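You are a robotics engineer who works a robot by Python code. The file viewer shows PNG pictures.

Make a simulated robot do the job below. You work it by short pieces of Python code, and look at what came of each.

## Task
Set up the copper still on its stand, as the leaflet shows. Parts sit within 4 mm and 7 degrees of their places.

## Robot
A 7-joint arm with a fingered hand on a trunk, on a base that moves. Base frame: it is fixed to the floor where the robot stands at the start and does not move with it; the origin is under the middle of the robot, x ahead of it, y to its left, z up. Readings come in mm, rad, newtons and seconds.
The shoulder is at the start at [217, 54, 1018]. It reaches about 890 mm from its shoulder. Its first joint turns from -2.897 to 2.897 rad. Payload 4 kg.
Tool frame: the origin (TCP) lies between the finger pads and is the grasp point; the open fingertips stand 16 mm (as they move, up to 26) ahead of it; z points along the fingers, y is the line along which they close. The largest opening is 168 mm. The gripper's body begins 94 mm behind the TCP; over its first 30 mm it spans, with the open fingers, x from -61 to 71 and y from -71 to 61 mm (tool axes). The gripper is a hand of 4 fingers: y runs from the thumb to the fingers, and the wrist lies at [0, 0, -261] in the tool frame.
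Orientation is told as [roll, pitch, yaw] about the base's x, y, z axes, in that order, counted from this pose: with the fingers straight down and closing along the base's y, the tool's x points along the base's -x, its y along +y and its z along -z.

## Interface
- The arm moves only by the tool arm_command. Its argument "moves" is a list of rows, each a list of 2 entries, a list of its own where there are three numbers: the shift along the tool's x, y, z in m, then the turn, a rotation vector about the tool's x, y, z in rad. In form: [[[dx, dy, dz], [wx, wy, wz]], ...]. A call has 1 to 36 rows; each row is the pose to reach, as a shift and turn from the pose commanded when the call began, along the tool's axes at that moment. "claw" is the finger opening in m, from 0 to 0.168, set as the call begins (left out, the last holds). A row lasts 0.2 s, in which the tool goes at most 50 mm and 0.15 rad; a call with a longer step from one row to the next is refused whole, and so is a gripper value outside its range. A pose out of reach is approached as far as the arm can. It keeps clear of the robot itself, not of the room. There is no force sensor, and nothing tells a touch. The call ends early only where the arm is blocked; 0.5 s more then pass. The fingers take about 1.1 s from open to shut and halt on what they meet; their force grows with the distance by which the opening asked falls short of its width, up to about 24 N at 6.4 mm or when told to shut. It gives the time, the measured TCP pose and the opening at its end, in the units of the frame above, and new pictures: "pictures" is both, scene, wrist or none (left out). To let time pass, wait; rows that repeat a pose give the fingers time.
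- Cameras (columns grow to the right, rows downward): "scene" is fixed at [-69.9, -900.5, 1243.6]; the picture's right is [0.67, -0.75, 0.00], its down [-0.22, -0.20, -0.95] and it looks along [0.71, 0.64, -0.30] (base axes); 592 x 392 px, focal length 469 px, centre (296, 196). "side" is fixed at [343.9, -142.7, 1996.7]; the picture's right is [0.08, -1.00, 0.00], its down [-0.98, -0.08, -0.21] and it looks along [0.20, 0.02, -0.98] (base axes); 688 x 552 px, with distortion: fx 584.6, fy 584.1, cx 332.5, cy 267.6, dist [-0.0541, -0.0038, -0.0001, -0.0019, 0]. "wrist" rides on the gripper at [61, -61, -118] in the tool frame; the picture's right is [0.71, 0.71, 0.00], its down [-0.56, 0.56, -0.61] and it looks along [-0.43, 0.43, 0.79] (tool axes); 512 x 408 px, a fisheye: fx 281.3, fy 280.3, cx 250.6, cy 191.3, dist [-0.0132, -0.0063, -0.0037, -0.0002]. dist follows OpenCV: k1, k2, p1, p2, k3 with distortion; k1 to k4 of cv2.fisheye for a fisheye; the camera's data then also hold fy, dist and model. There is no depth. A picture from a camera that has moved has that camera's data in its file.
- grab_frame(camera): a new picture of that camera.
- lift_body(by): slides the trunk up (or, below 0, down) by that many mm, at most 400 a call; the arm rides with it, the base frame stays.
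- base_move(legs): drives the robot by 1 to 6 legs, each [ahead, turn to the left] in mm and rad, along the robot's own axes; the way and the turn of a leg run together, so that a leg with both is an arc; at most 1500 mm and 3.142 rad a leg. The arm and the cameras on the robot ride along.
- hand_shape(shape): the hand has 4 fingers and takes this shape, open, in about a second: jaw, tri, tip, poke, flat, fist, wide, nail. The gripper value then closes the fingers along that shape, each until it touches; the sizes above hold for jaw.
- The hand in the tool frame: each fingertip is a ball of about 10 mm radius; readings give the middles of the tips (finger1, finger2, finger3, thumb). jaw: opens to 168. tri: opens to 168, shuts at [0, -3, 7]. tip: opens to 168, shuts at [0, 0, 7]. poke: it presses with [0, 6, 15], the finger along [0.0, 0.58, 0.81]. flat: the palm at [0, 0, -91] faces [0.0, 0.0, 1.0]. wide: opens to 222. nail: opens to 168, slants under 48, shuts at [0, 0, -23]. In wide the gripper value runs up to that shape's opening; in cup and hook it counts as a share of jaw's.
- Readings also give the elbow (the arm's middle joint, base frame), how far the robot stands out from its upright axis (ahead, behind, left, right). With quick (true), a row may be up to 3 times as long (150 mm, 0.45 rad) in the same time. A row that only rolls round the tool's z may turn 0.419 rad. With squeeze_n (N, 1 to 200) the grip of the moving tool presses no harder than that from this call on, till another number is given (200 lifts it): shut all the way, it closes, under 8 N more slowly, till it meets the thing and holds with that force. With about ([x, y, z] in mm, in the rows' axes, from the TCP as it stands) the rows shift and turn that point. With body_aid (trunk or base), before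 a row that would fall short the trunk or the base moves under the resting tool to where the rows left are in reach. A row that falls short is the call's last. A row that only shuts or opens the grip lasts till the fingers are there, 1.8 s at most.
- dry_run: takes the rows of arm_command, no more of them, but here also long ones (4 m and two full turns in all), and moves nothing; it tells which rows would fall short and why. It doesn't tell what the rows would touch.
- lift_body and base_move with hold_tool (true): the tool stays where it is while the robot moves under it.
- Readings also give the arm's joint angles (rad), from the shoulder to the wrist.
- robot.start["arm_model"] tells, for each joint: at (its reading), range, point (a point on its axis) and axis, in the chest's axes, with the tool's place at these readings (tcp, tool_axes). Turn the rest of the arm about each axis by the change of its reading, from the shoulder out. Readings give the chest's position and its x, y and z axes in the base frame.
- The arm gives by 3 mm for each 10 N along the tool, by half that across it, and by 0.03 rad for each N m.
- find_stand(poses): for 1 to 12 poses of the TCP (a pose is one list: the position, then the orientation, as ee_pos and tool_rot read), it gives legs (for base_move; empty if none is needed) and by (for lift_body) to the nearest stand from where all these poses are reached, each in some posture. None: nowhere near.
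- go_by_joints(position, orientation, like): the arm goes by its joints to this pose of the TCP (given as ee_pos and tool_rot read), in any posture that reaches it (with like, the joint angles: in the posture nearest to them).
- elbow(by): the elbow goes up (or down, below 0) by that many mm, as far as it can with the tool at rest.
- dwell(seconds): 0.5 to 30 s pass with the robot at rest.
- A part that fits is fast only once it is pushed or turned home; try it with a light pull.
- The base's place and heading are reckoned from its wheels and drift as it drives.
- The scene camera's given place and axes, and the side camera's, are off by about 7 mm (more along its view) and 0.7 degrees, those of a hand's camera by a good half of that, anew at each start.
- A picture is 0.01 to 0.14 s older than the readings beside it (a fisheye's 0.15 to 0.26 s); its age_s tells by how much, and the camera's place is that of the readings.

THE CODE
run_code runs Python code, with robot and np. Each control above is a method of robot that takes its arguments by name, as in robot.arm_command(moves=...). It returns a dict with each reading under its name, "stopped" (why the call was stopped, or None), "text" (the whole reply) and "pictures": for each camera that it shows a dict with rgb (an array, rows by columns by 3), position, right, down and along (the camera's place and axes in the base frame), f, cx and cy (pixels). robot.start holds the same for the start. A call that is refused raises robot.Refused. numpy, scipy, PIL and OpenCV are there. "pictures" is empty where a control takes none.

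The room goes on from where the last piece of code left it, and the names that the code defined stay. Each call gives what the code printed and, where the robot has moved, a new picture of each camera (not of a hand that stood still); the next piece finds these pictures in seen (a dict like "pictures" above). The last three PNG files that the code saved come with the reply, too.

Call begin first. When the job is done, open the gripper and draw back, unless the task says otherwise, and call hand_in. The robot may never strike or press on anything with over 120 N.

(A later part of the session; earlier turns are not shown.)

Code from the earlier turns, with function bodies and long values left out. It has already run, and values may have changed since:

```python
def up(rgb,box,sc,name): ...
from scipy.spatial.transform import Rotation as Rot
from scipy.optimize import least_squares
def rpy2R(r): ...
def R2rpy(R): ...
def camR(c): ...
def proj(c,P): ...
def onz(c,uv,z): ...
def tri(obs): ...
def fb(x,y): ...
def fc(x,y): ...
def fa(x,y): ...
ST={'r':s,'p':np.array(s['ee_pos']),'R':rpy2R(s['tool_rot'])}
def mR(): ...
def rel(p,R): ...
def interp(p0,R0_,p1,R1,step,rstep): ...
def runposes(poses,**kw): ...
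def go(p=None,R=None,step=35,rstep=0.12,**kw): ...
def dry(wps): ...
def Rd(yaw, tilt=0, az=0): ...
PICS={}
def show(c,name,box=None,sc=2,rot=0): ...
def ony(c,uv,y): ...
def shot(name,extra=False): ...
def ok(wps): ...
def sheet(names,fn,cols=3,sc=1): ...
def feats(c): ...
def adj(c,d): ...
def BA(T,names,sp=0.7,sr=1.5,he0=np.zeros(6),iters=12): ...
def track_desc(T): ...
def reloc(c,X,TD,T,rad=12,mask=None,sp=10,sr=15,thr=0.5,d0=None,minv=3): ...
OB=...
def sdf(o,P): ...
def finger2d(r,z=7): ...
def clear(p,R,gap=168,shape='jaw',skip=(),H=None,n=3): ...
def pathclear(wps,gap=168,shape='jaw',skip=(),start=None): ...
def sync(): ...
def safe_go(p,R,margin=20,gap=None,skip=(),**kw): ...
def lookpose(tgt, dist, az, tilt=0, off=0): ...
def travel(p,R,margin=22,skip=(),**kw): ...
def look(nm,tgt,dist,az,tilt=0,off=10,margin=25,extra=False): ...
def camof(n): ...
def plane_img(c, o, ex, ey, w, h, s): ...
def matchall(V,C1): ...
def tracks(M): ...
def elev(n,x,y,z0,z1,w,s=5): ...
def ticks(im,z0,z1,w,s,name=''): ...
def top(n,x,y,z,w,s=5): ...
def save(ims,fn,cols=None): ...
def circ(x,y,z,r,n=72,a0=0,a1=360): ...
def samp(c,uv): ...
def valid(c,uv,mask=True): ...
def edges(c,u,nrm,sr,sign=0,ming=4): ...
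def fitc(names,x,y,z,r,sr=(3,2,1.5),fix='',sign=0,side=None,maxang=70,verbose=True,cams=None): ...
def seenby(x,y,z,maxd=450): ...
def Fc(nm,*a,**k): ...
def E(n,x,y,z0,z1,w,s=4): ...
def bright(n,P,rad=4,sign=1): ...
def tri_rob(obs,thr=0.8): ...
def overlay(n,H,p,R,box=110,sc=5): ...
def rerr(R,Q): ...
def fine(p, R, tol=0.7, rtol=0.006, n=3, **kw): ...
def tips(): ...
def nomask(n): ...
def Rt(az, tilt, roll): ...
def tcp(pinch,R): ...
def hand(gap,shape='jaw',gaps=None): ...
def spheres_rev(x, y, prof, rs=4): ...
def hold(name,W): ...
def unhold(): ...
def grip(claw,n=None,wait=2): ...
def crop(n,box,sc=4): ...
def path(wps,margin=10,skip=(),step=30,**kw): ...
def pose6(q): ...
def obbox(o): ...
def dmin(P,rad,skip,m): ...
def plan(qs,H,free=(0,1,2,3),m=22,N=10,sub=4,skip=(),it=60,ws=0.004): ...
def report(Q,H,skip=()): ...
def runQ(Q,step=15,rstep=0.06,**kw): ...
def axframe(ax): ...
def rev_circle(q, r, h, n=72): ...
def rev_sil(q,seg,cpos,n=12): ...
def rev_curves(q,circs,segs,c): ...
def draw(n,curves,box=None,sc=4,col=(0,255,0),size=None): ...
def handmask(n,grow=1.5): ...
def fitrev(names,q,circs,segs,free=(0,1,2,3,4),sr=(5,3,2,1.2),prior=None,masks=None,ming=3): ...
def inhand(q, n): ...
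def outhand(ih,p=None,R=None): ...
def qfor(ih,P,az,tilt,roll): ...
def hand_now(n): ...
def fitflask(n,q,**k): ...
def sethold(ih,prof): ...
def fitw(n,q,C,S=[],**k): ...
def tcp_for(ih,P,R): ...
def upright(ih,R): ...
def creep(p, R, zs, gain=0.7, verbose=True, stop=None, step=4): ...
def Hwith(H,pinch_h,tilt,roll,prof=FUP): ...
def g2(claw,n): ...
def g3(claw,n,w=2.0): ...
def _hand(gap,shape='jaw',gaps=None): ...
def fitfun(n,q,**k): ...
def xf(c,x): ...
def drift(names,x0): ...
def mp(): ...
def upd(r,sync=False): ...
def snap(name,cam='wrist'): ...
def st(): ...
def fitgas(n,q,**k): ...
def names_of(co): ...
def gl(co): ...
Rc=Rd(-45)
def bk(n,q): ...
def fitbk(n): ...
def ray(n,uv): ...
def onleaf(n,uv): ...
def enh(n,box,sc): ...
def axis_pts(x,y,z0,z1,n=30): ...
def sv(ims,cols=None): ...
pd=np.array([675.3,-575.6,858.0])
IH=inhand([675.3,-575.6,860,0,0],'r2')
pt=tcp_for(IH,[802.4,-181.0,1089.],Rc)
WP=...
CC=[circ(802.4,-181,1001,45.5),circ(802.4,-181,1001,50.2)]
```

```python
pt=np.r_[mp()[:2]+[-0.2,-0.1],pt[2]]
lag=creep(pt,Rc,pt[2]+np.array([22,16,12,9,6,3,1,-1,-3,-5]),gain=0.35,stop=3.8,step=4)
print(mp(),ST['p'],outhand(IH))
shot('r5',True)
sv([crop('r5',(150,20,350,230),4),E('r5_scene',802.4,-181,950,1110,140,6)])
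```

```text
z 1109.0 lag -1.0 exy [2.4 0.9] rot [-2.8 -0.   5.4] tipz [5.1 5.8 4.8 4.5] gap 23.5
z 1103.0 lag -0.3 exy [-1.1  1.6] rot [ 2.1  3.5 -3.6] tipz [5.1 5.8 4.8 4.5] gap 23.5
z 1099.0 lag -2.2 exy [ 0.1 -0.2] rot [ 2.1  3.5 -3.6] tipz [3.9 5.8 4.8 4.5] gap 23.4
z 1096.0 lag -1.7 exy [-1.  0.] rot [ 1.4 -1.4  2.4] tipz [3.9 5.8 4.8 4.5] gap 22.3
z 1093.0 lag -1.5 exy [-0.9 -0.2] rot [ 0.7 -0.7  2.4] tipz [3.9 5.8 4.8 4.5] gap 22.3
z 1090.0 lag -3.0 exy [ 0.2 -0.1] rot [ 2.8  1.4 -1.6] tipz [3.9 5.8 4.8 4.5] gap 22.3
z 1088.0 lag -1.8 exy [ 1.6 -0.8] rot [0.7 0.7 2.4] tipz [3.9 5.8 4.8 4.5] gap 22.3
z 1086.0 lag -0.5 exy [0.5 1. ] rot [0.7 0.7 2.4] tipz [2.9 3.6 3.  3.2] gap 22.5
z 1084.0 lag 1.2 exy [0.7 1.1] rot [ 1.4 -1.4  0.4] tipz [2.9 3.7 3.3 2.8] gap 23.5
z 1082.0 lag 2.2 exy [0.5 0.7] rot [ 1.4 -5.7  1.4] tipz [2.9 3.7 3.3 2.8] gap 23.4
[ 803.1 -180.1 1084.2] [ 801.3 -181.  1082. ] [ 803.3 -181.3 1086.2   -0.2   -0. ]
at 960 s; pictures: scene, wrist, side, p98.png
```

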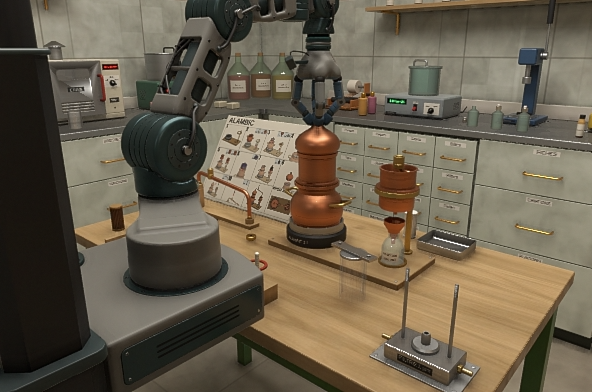

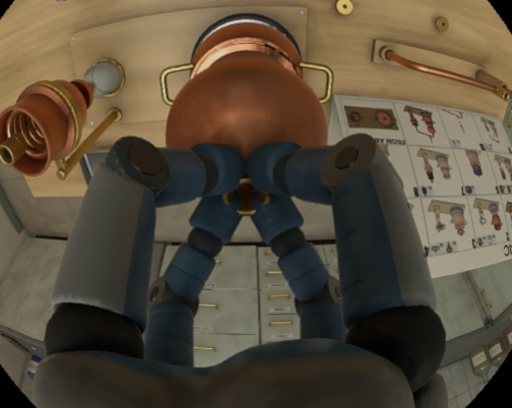

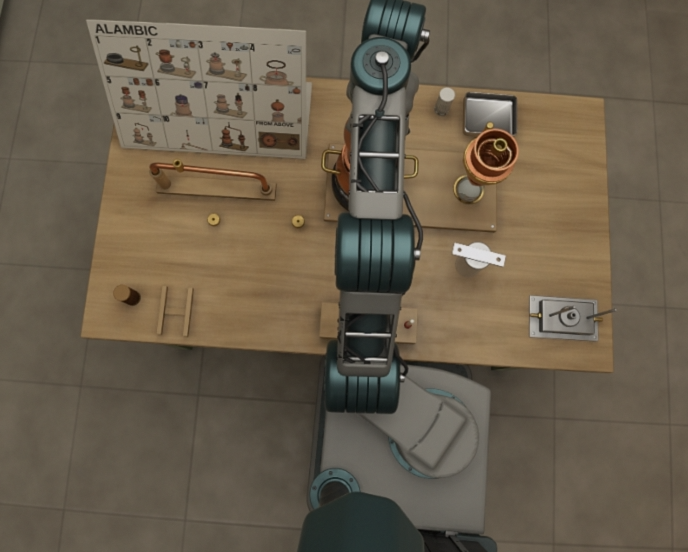

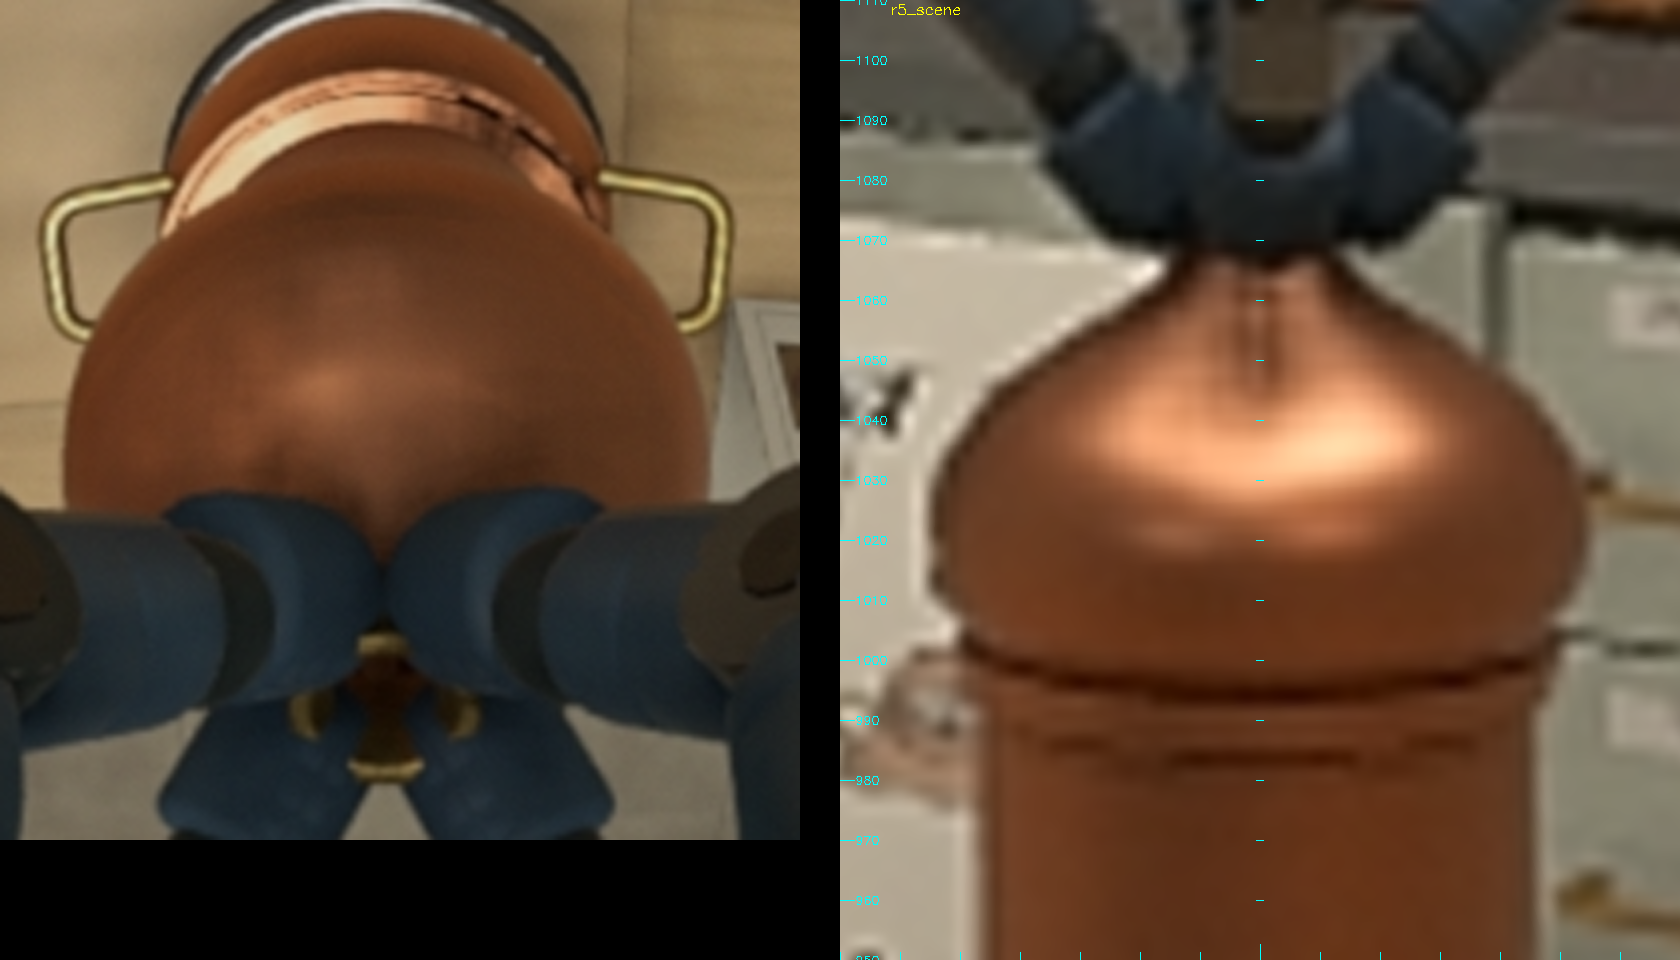

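```python
print(tips())
go(ST['p']+[0,0,2.0],ST['R'],step=2);print(mp())
grip(0.0,3,wait=3)
shot('r6')
grip(0.036,5,wait=4)
shot('r7')
sv([crop(n,(170,110,330,250),5) for n in ('r6','r7')])
```

```text
[[ 14.9  -0.1   2.9]
 [ -0.3  15.6   3.7]
 [-14.2  -0.4   3.3]
 [ -0.6 -13.9   2.8]]
[ 801.4 -180.5 1085. ]
gap 21.0 tips [[16.2, 0.6, 4.3], [0.3, 17.2, 5.4], [-15.8, -0.6, 4.9], [0.0, -16.3, 4.2]] p [ 801.3 -180.7 1085.3]
gap 35.8 tips [[28.0, 0.1, 7.0], [-0.2, 27.5, 6.9], [-26.7, -0.2, 6.4], [0.1, -27.3, 6.7]] p [ 802.1 -182.8 1082.7]
at 964 s; pictures: scene, wrist, side, p99.png
```

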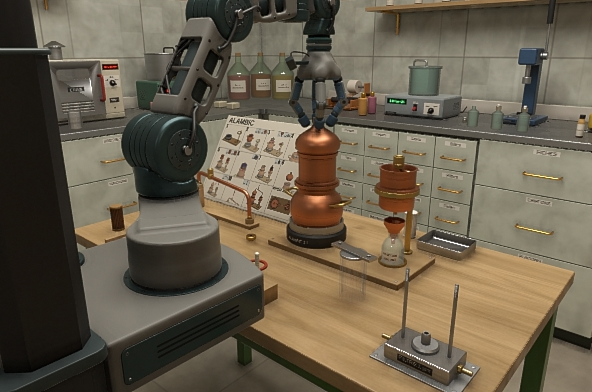

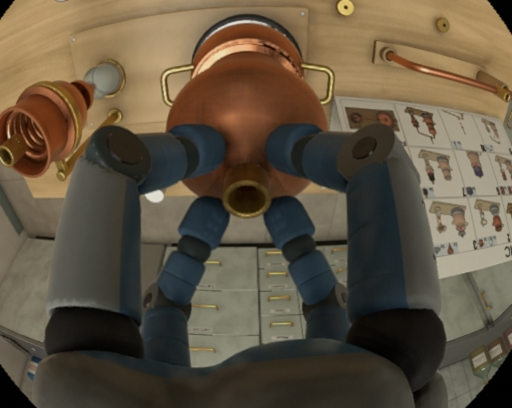

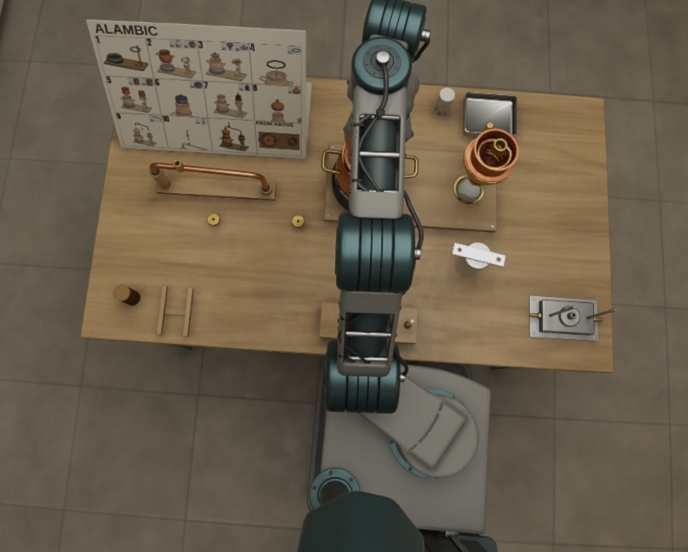

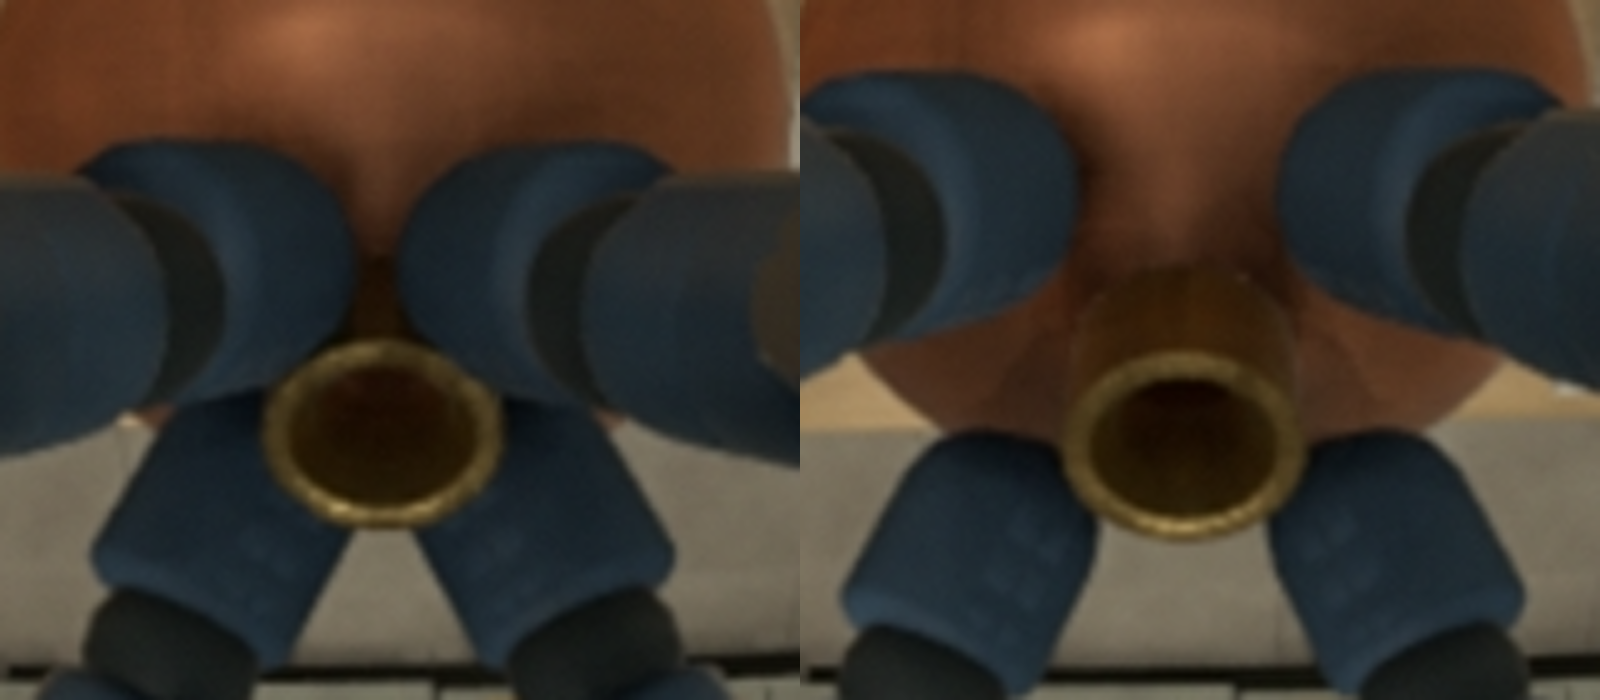

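```python
unhold()
go(ST['p']+[0,0,30],Rc,step=10)
grip(0.168,20,wait=3)
OB['dome']=[('cyl',802.4,-181,56,1005,1037),('cyl',802.4,-181,48,1001,1047),('cyl',802.4,-181,36,1001,1056),('cyl',802.4,-181,24,1001,1063),('cyl',802.4,-181,12.5,1001,1087)]
go([800,-181,1125],Rc);shot('s0',True)
path([(np.array([790,-195,1125.]),Rd(-135))],margin=10);shot('s1')
path([(np.array([800,-290,1150.]),Rd(-135)),(np.array([800,-400,1120.]),Rd(-135)),(np.array([802,-405,1065.]),Rd(-135))],margin=10);shot('s2')
path([(np.array([798,-407,1065.]),Rc)],margin=10);shot('s3',True)
print(ST['r']['joint angles'])
D1=fitc(['s0','s1'],802.4,-181,1086,9.0);D2=fitc(['s0','s1'],802.4,-181,1086,11.9)
K1=fitc(['s2','s3'],802.4,-407,1025,9.0);K2=fitc(['s2','s3'],802.4,-407,1025,11.9)
fitc(['s2','s3'],804,-407,1000,37.5);fitc(['s2','s3'],804,-407,1000,41.2)
sv([draw(n,[circ(*D1),circ(*D2)],(190,80,310,200),6) for n in ('s0','s1')]+[draw(n,[circ(*K1),circ(*K2)],(190,80,310,200),6) for n in ('s2','s3')],2)
```

```text
gap 168.0 tips [[93.5, -0.7, 7.2], [-0.6, 92.5, 7.0], [-94.2, 0.5, 7.1], [-0.3, -93.1, 6.0]] p [ 801.9 -180.8 1112.8]
clear (59.1, 'dome', 'f1t', [790.0, -195.0, 1125.0])
clear (51.6, 'dome', 'f1t', [793.0, -227.0, 1133.0])
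clear (64.2, 'cond', 'f2t', [800.0, -406.0, 1065.0])
[-0.543, 0.962, 0.314, 1.368, -0.035, 1.457, -1.182]
fit [ 802.6 -181.7 1085.4    9.5] views 2 n 144 med 0.16
fit [ 802.6 -181.8 1085.8   11.8] views 2 n 144 med 0.21
fit [ 802.6 -407.8 1024.9    9.4] views 2 n 144 med 0.20
fit [ 802.6 -407.8 1025.4   11.7] views 2 n 144 med 0.19
fit [ 804.4 -407.3  999.8   37.5] views 2 n 141 med 0.19
fit [ 804.4 -407.4  999.7   41. ] views 2 n 144 med 0.22
at 979 s; pictures: scene, wrist, side, p100.png
```

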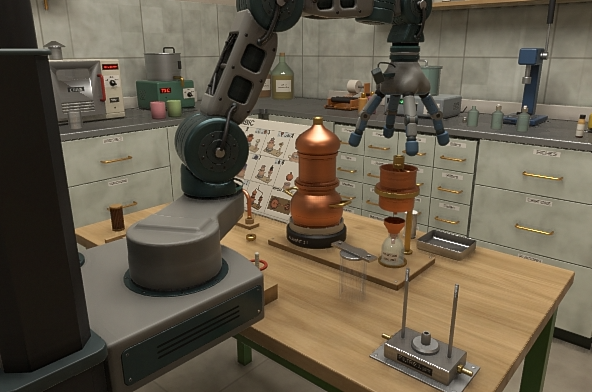

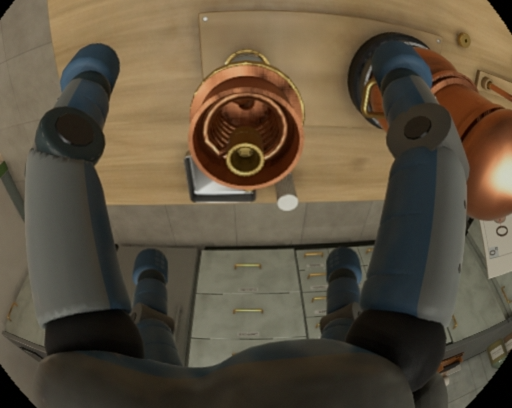

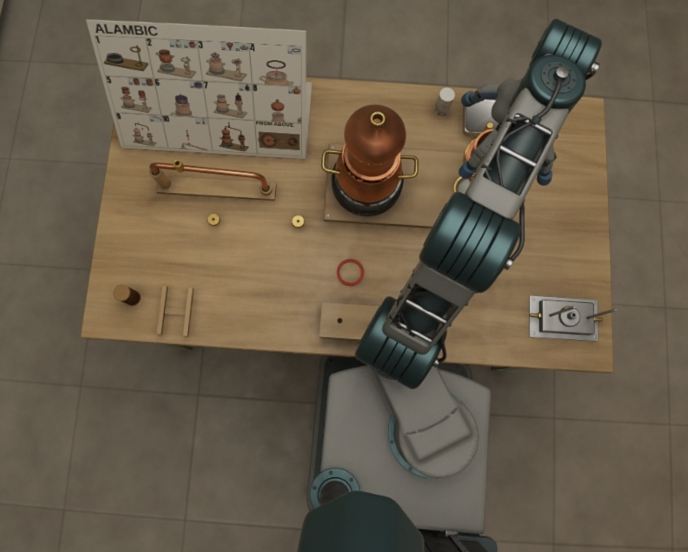

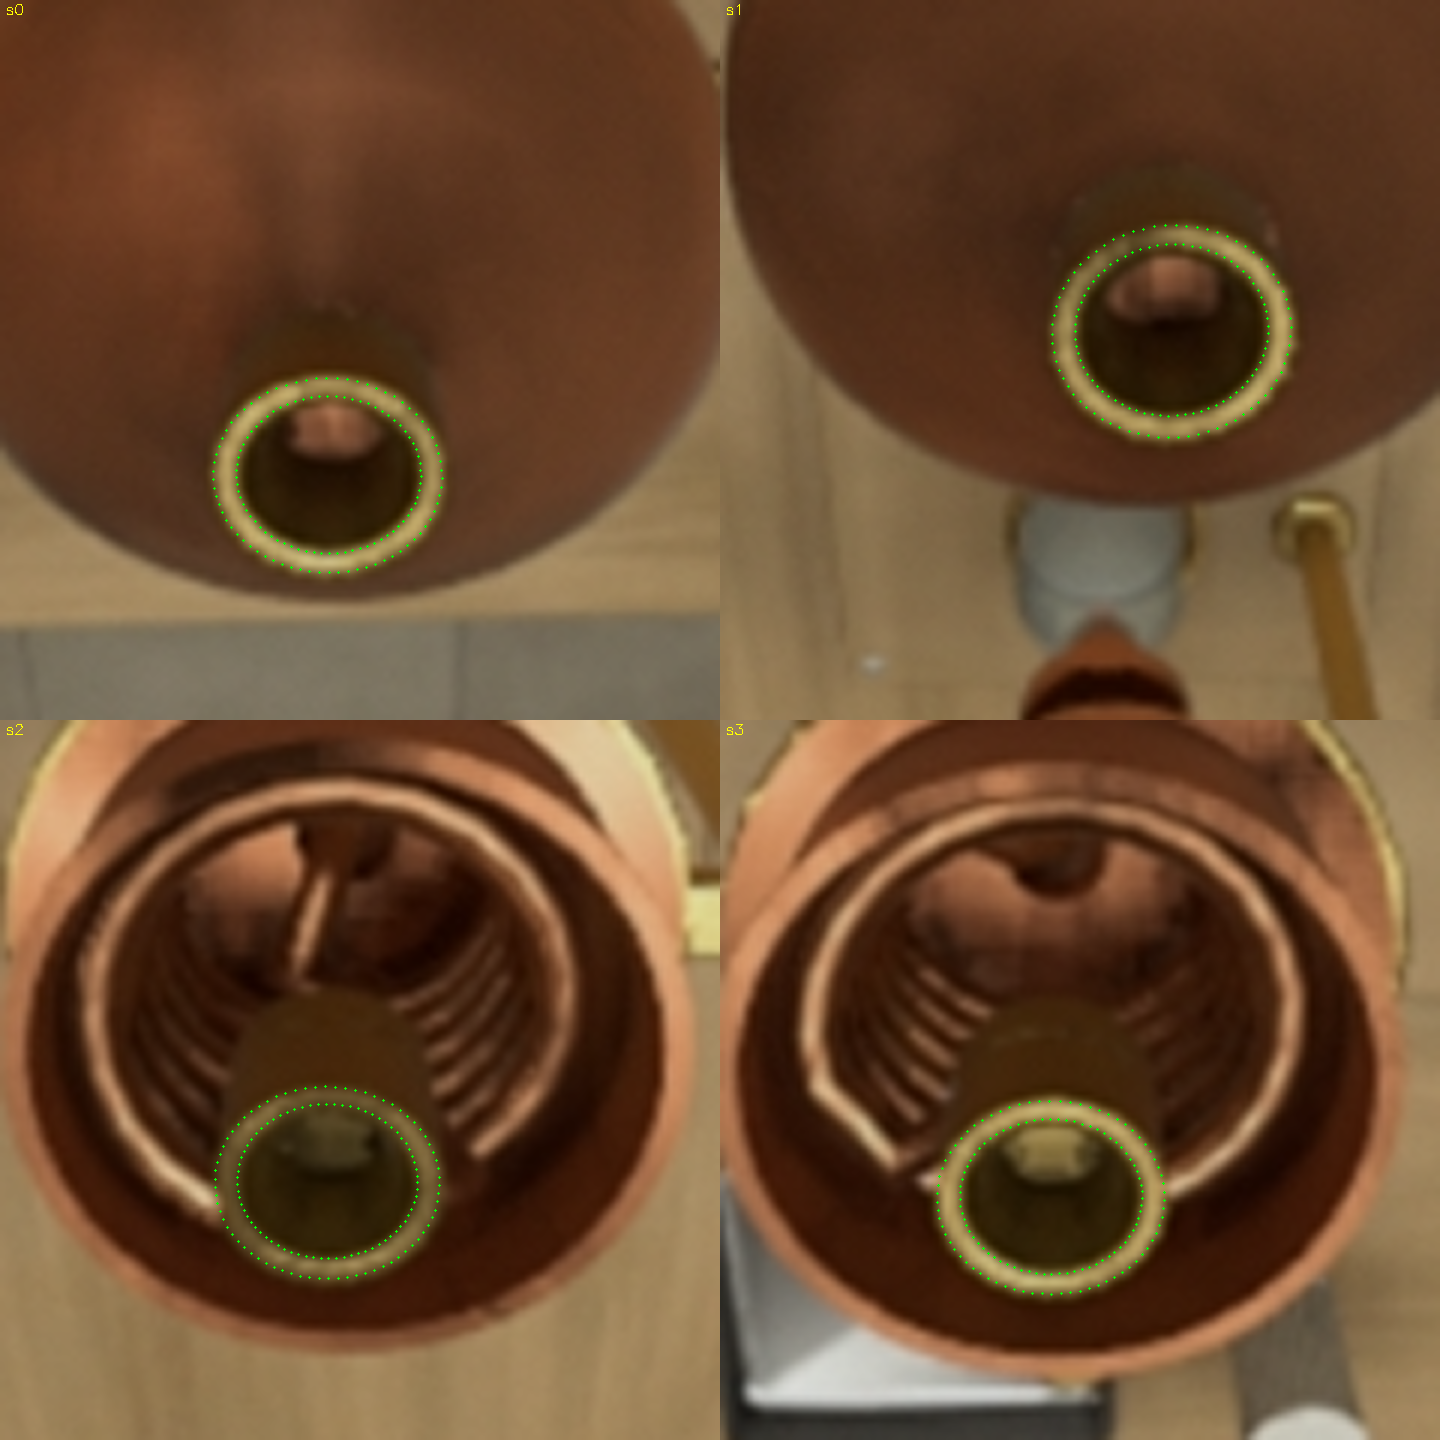

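```python
DS=np.array([802.6,-181.7,1085.6]);KS=np.array([802.6,-407.8,1025.2])
for k_ in ('dome',): pass
OB['coil']=[('cyl',802.6,-407.8,12,990,1025.5)]
WP=[(np.array([790,-400,1150.]),Rc),(np.array([700,-250,1160.]),Rc),(np.array([670,0,1100.]),Rc),(np.array([700,110,980.]),Rc),(np.array([730,110,925.]),Rc)]
path(WP,margin=25);shot('t0',True);print(ST['r']['joint angles'])
V_=[(np.array([735,205,935.]),Rc),(np.array([745,50,915.]),Rc),(np.array([735,40,900.]),Rd(-45+50)),(np.array([720,200,940.]),Rd(-45-45))]
for i,(p_,R_) in enumerate(V_):
    print(clear(p_,R_),ok([(p_,R_)])[0],pathclear([(p_,R_)],168,'jaw',()))
sv([crop('t0',(0,0,512,408),3)])
```

```text
clear (24.6, 'pipe', 'f2t', [730.0, 110.0, 925.0])
Traceback (most recent call last):
  File "code157", line 5, in <module>
    path(WP,margin=25);shot('t0',True);print(ST['r']['joint angles'])
    ~~~~^^^^^^^^^^^^^^
  File "code31", line 5, in path
    if w[0]<margin: raise RuntimeError('too close')
                    ^^^^^^^^^^^^^^^^^^^^^^^^^^^^^^^
RuntimeError: too close
at 979 s; pictures: none, as the robot has not moved
```

```python
WP[-1]=(np.array([730,110,930.]),Rc)
path(WP,margin=22);shot('t0',True);print(ST['r']['joint angles'])
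V_=[(np.array([735,205,945.]),Rc),(np.array([745,50,920.]),Rc),(np.array([735,40,915.]),Rd(-45+50)),(np.array([720,200,950.]),Rd(-45-45))]
for i,(p_,R_) in enumerate(V_):
    print(clear(p_,R_),ok([(p_,R_)])[0],pathclear([(p_,R_)],168,'jaw',()))
sv([crop('t0',(0,0,512,408),3)])
```

```text
clear (26.9, 'pipe', 'f2t', [730.0, 110.0, 930.0])
[-1.042, 0.349, 0.651, 1.323, -0.002, 1.169, -0.101]
[(52.1, 'pipe', 'f2t'), (106.4, 'leaf', 'f2t'), (155.9, 'nuts', 'f4t')] True (22.3, 'pipe', 'f2t', [731.0, 131.0, 933.0])
[(45.7, 'pipe', 'f2t'), (59.0, 'pot', 'f3n'), (84.9, 'leaf', 'f2t')] True (33.9, 'pipe', 'f2t', [732.0, 100.0, 928.0])
[(36.6, 'pipe', 'f2t'), (36.6, 'pot', 'f4n'), (67.6, 'leaf', 'f3t')] True (19.5, 'pipe', 'f2t', [732.0, 87.0, 925.0])
[(45.3, 'pipe', 'f2t'), (98.4, 'leaf', 'f2t'), (163.4, 'bottle', 'f4t')] True (28.2, 'pipe', 'f2t', [729.0, 116.0, 931.0])
at 987 s; pictures: scene, wrist, side, p101.png
```

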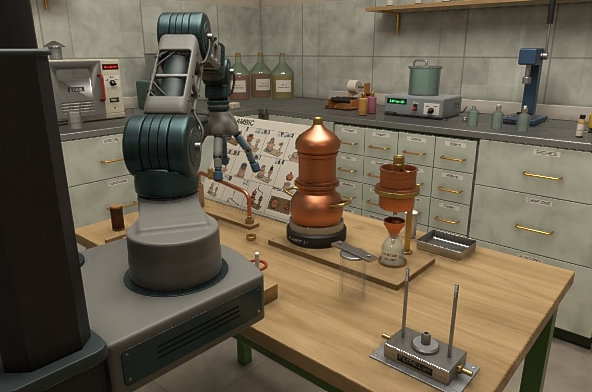

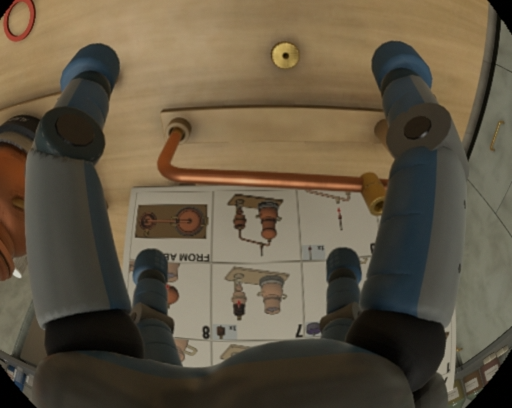

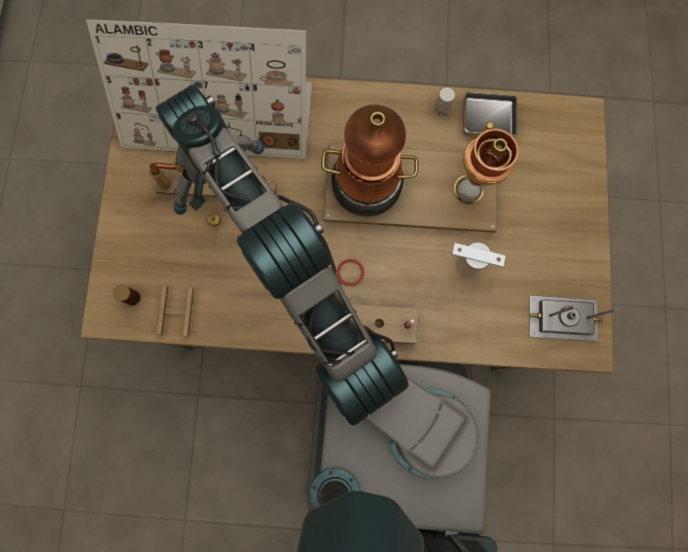

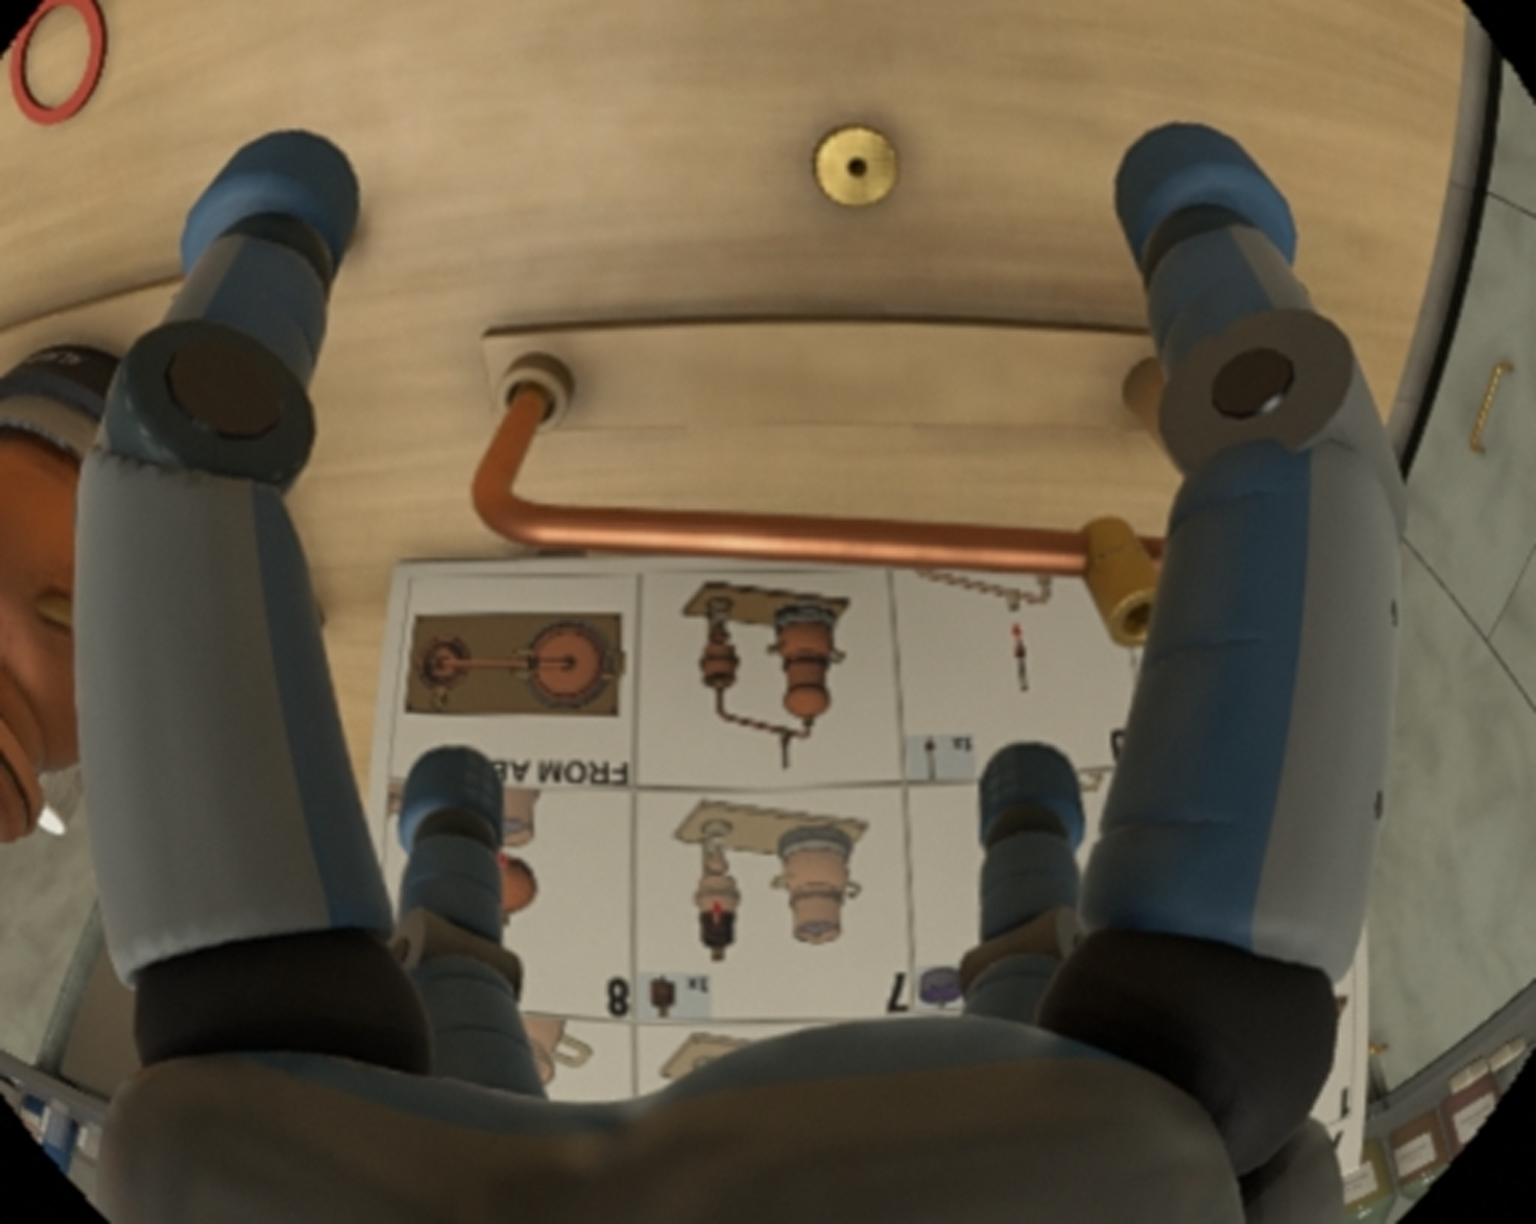

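```python
V_=[(np.array([725,215,950.]),Rc),(np.array([715,200,955.]),Rd(-45-40)),(np.array([735,150,960.]),Rd(-45+70)),(np.array([745,60,935.]),Rd(-45+50)),(np.array([745,45,925.]),Rc),(np.array([790,130,935.]),Rc)]
for i,(p_,R_) in enumerate(V_):
    w_=pathclear([(p_,R_)],168,'jaw',())
    if w_[0]<16 or not ok([(p_,R_)])[0]: print('skip',i,w_);continue
    go(p_,R_);shot(f't{i+1}')
print(ST['r']['joint angles'])
NT=[f't{i}' for i in range(7) if f't{i}' in PICS];print(NT)
sv([crop(n,(60,20,452,330),2) for n in NT[1:]],2)
```

```text
[-0.89, 0.19, 0.899, 0.874, -0.003, 1.372, -0.096]
['t0', 't1', 't2', 't3', 't4', 't5', 't6']
at 1000 s; pictures: scene, wrist, side, p102.png
```

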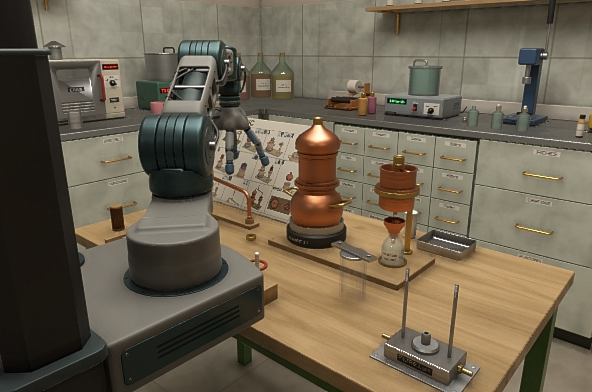

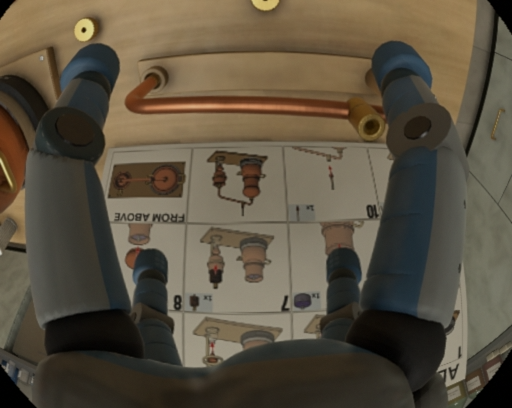

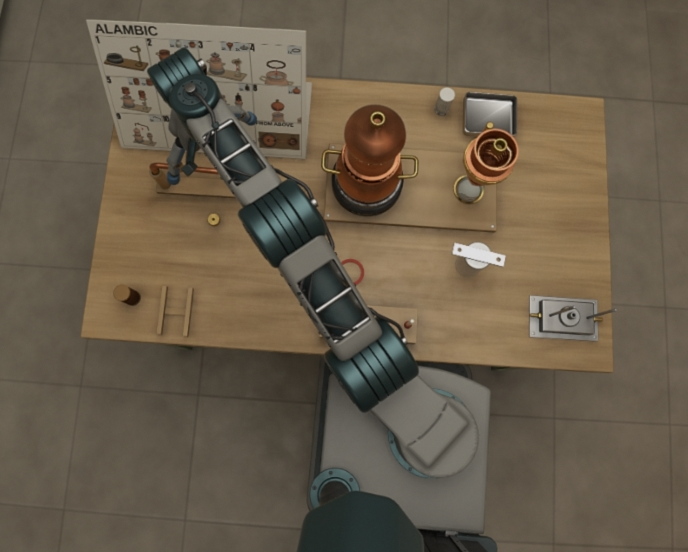

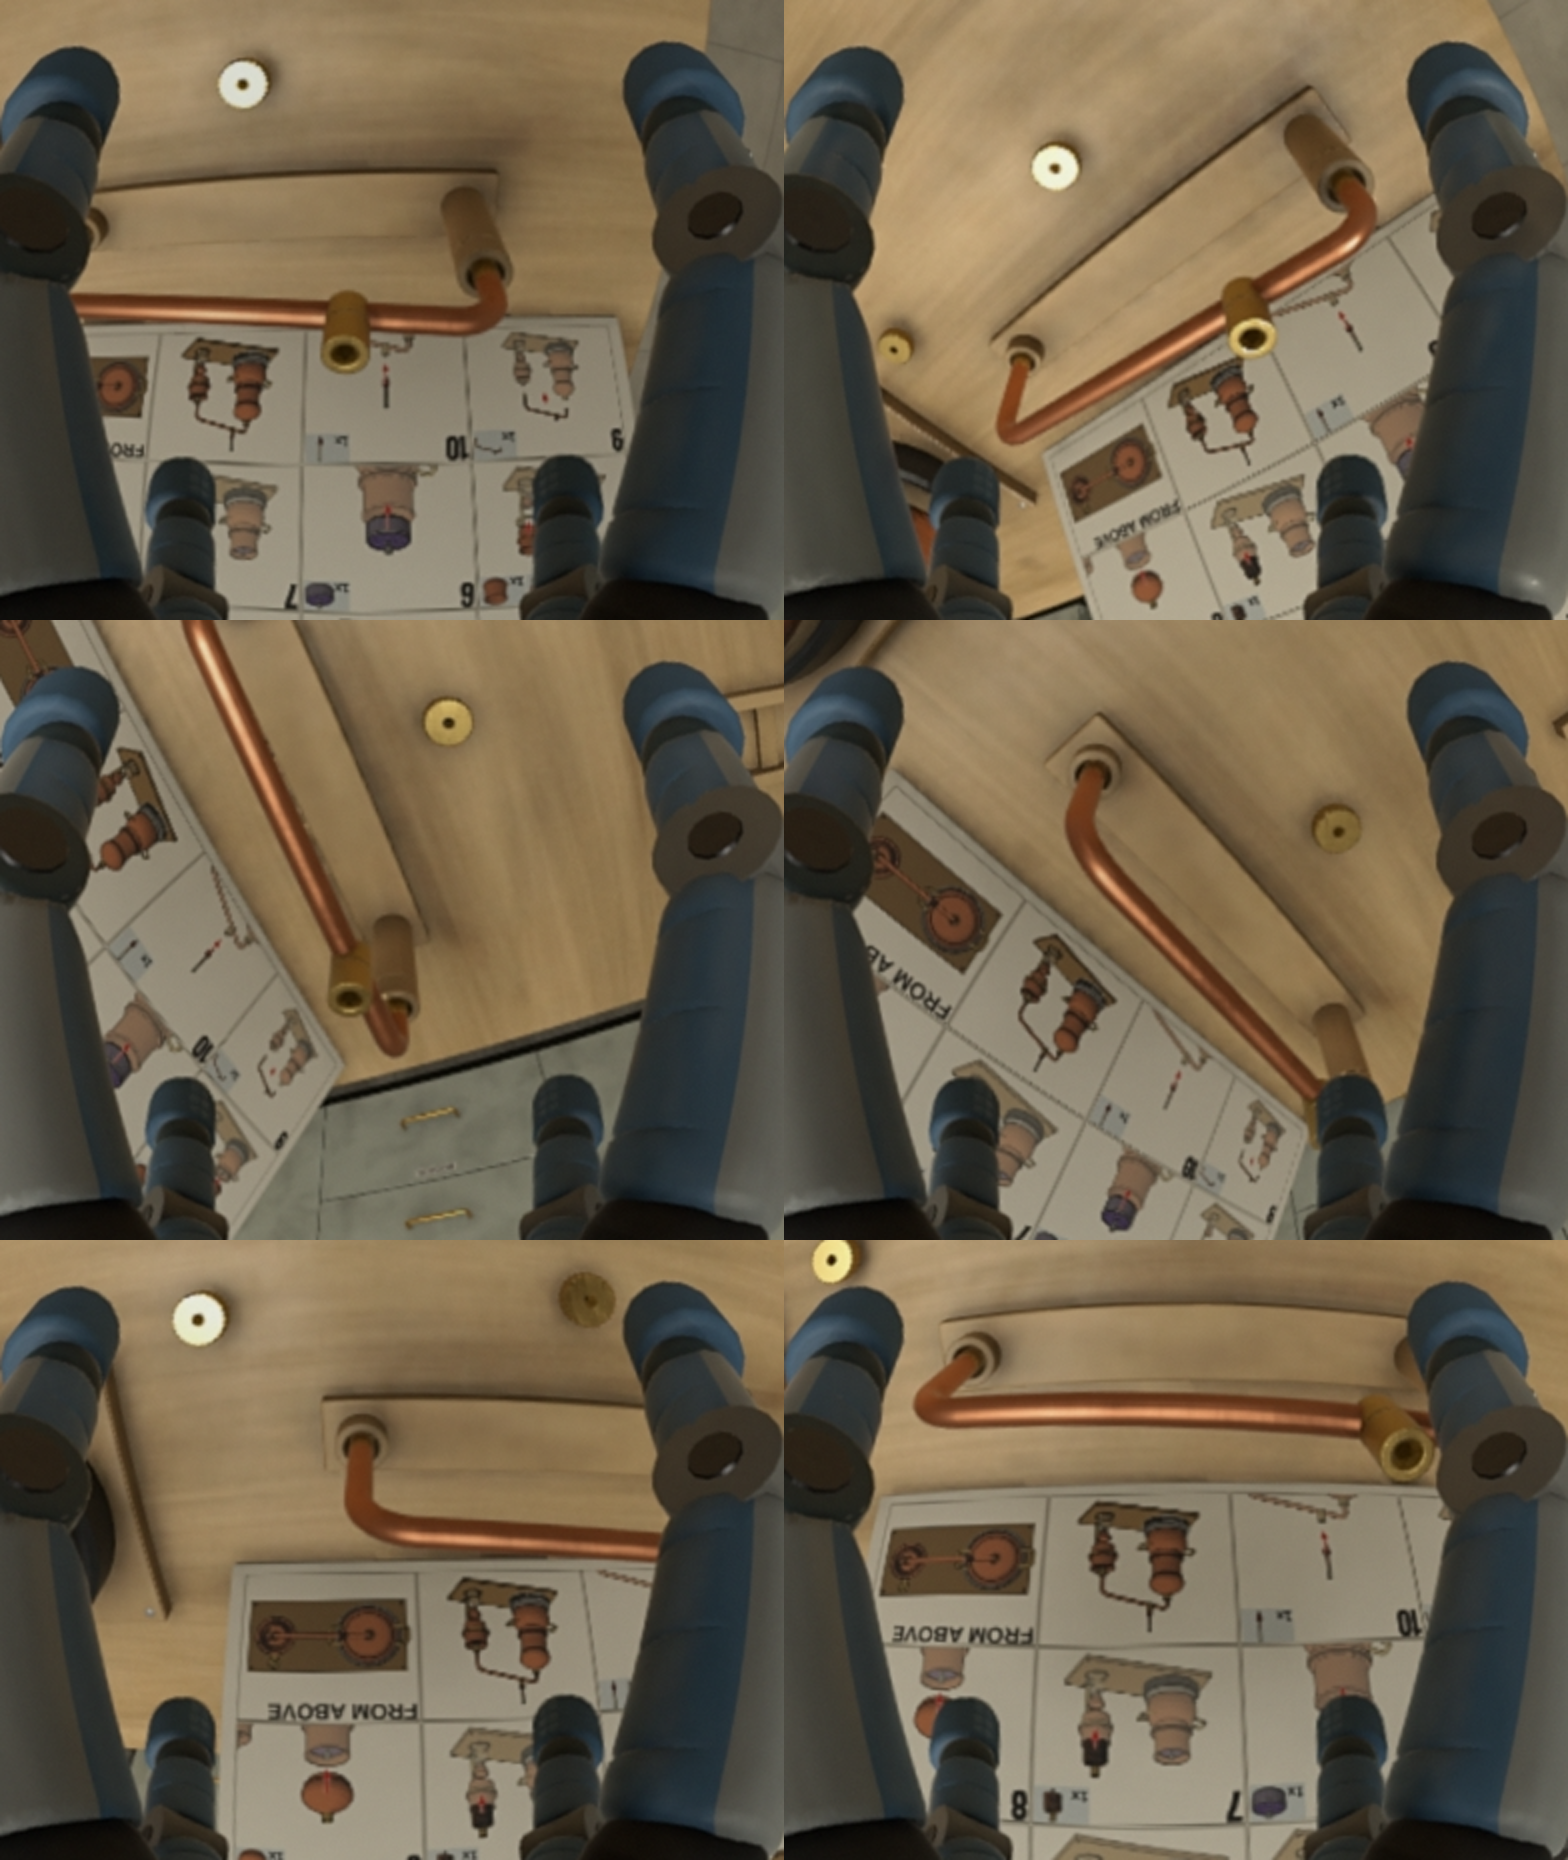

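```python
PM=dict(L=225.5,hA=74.,hB=97.5,rb=18.,r=6.0,sp=164.5,hp=116.4,rp=8.9,eA=3.,eB=66.)
def pipe_local(m,full=False):
    A=np.array([0,0,m['hA']]);B=np.array([0,m['L'],m['hB']]);d=(B-A)/np.linalg.norm(B-A);up_=np.array([0,0,1.])
    def bend(c,t0,t1):
        ang=np.arccos(t0@t1);k=m['rb']*np.tan(ang/2);n_=t1-t0*(t0@t1);n_/=np.linalg.norm(n_);o=c-t0*k+n_*m['rb']
        a=np.linspace(0,ang,9)[:,None];return o-n_*m['rb']*np.cos(a)+t0*m['rb']*np.sin(a)
    b1=bend(A,up_,d);b2=bend(B,d,-up_)
    pp=A+d*m['sp']/d[1]
    S=[(np.linspace([0,0,m['eA']],b1[0],16),m['r']),(b1,m['r']),(np.linspace(b1[-1],pp-d*13,40),m['r']),(np.linspace(pp+d*13,b2[0],10),m['r']),(b2,m['r']),(np.linspace(b2[-1],[0,m['L'],m['eB']],8),m['r']),
       (np.linspace(pp+[0,0,8],[0,m['sp'],m['hp']-1],8),m['rp'])]
    return S
def pose_RT(x): return Rot.from_rotvec(np.radians(x[3:6])).as_matrix(),np.array(x[:3])
def pipe_curves(x,m,c,rings=True):
    Rm_,t_=pose_RT(x);o=np.array(c['position']);out=[]
    for P,r_ in pipe_local(m):
        P=P@Rm_.T+t_;tn=np.gradient(P,axis=0);n_=np.cross(tn,P-o);n_/=np.linalg.norm(n_,axis=1)[:,None]
        out+=[P+n_*r_,P-n_*r_]
    if rings:
        for r_ in (m['rp'],4.8): out.append(circ(0,m['sp'],m['hp'],r_)[::3]@Rm_.T+t_)
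    return out
def fitpipe(names,x,m,freem=(),freex=(0,1,2,3,4,5),sr=(3,2,1.5,1.2),prior=(5,5,5,3,3,3),masks=None,ming=3):
    x=np.array(x,float);x0=x.copy();m=dict(m);m0=dict(m);freex=list(freex);cams={n:camof(n) for n in names}
    mk={n:(masks[n] if masks else handmask(n)) for n in names};prior=np.array(prior,float)
    for s_ in sr:
        obs=[]
        for n,c in cams.items():
            for k,P in enumerate(pipe_curves(x,m,c)):
                uu=proj(c,P);tn=np.gradient(uu,axis=0);nr=np.c_[tn[:,1],-tn[:,0]];nr/=np.linalg.norm(nr,axis=1)[:,None]+1e-9
                h,w=mk[n].shape;iu=np.clip(uu.round().astype(int),0,[w-1,h-1]);ms=valid(c,uu,False)&(mk[n][iu[:,1],iu[:,0]]>0)
                off,okk=edges(c,uu,nr,s_ if c.get('model')=='fisheye' else min(s_,1.5),ming=ming);ms&=okk
                if ms.any(): obs.append((n,k,ms,(uu+off[:,None]*nr)[ms],nr[ms]))
        def unpack(v):
            xx=x.copy();xx[freex]=v[:len(freex)];mm=dict(m);mm.update(zip(freem,v[len(freex):]));return xx,mm
        def res(v):
            xx,mm=unpack(v);cv={n:pipe_curves(xx,mm,c) for n,c in cams.items()}
            return np.concatenate([np.sum((proj(cams[n],cv[n][k][ms])-e)*nr,1) for n,k,ms,e,nr in obs]+[(xx-x0)[freex]/prior[freex],[(mm[k]-m0[k])/5 for k in freem]])
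        o=least_squares(res,np.r_[x[freex],[m[k] for k in freem]],loss='cauchy',f_scale=0.5);x,m=unpack(o.x)
    rr=res(o.x);print('pipe',x,{k:round(float(m[k]),1) for k in freem},'n',len(rr),'med %.2f'%np.median(np.abs(rr)));return x,m
XP=np.array([767,38.5,787,0,0,0.9])
XP,PM=fitpipe(NT,XP,PM,freem=('L','hA','hB','rb','r','sp','hp','rp'),freex=(0,1,3,4,5))
sv([draw(n,pipe_curves(XP,PM,camof(n)),(100,30,400,230),3) for n in ('t1','t2','t4','t6')],2)
```

```text
pipe [767.   38.3 787.   -0.1   0.    0.9] {'L': 224.4, 'hA': 73.0, 'hB': 100.2, 'rb': 25.8, 'r': 5.7, 'sp': 164.4, 'hp': 116.8, 'rp': 8.9} n 1152 med 0.38
at 1000 s; pictures: p103.png
```

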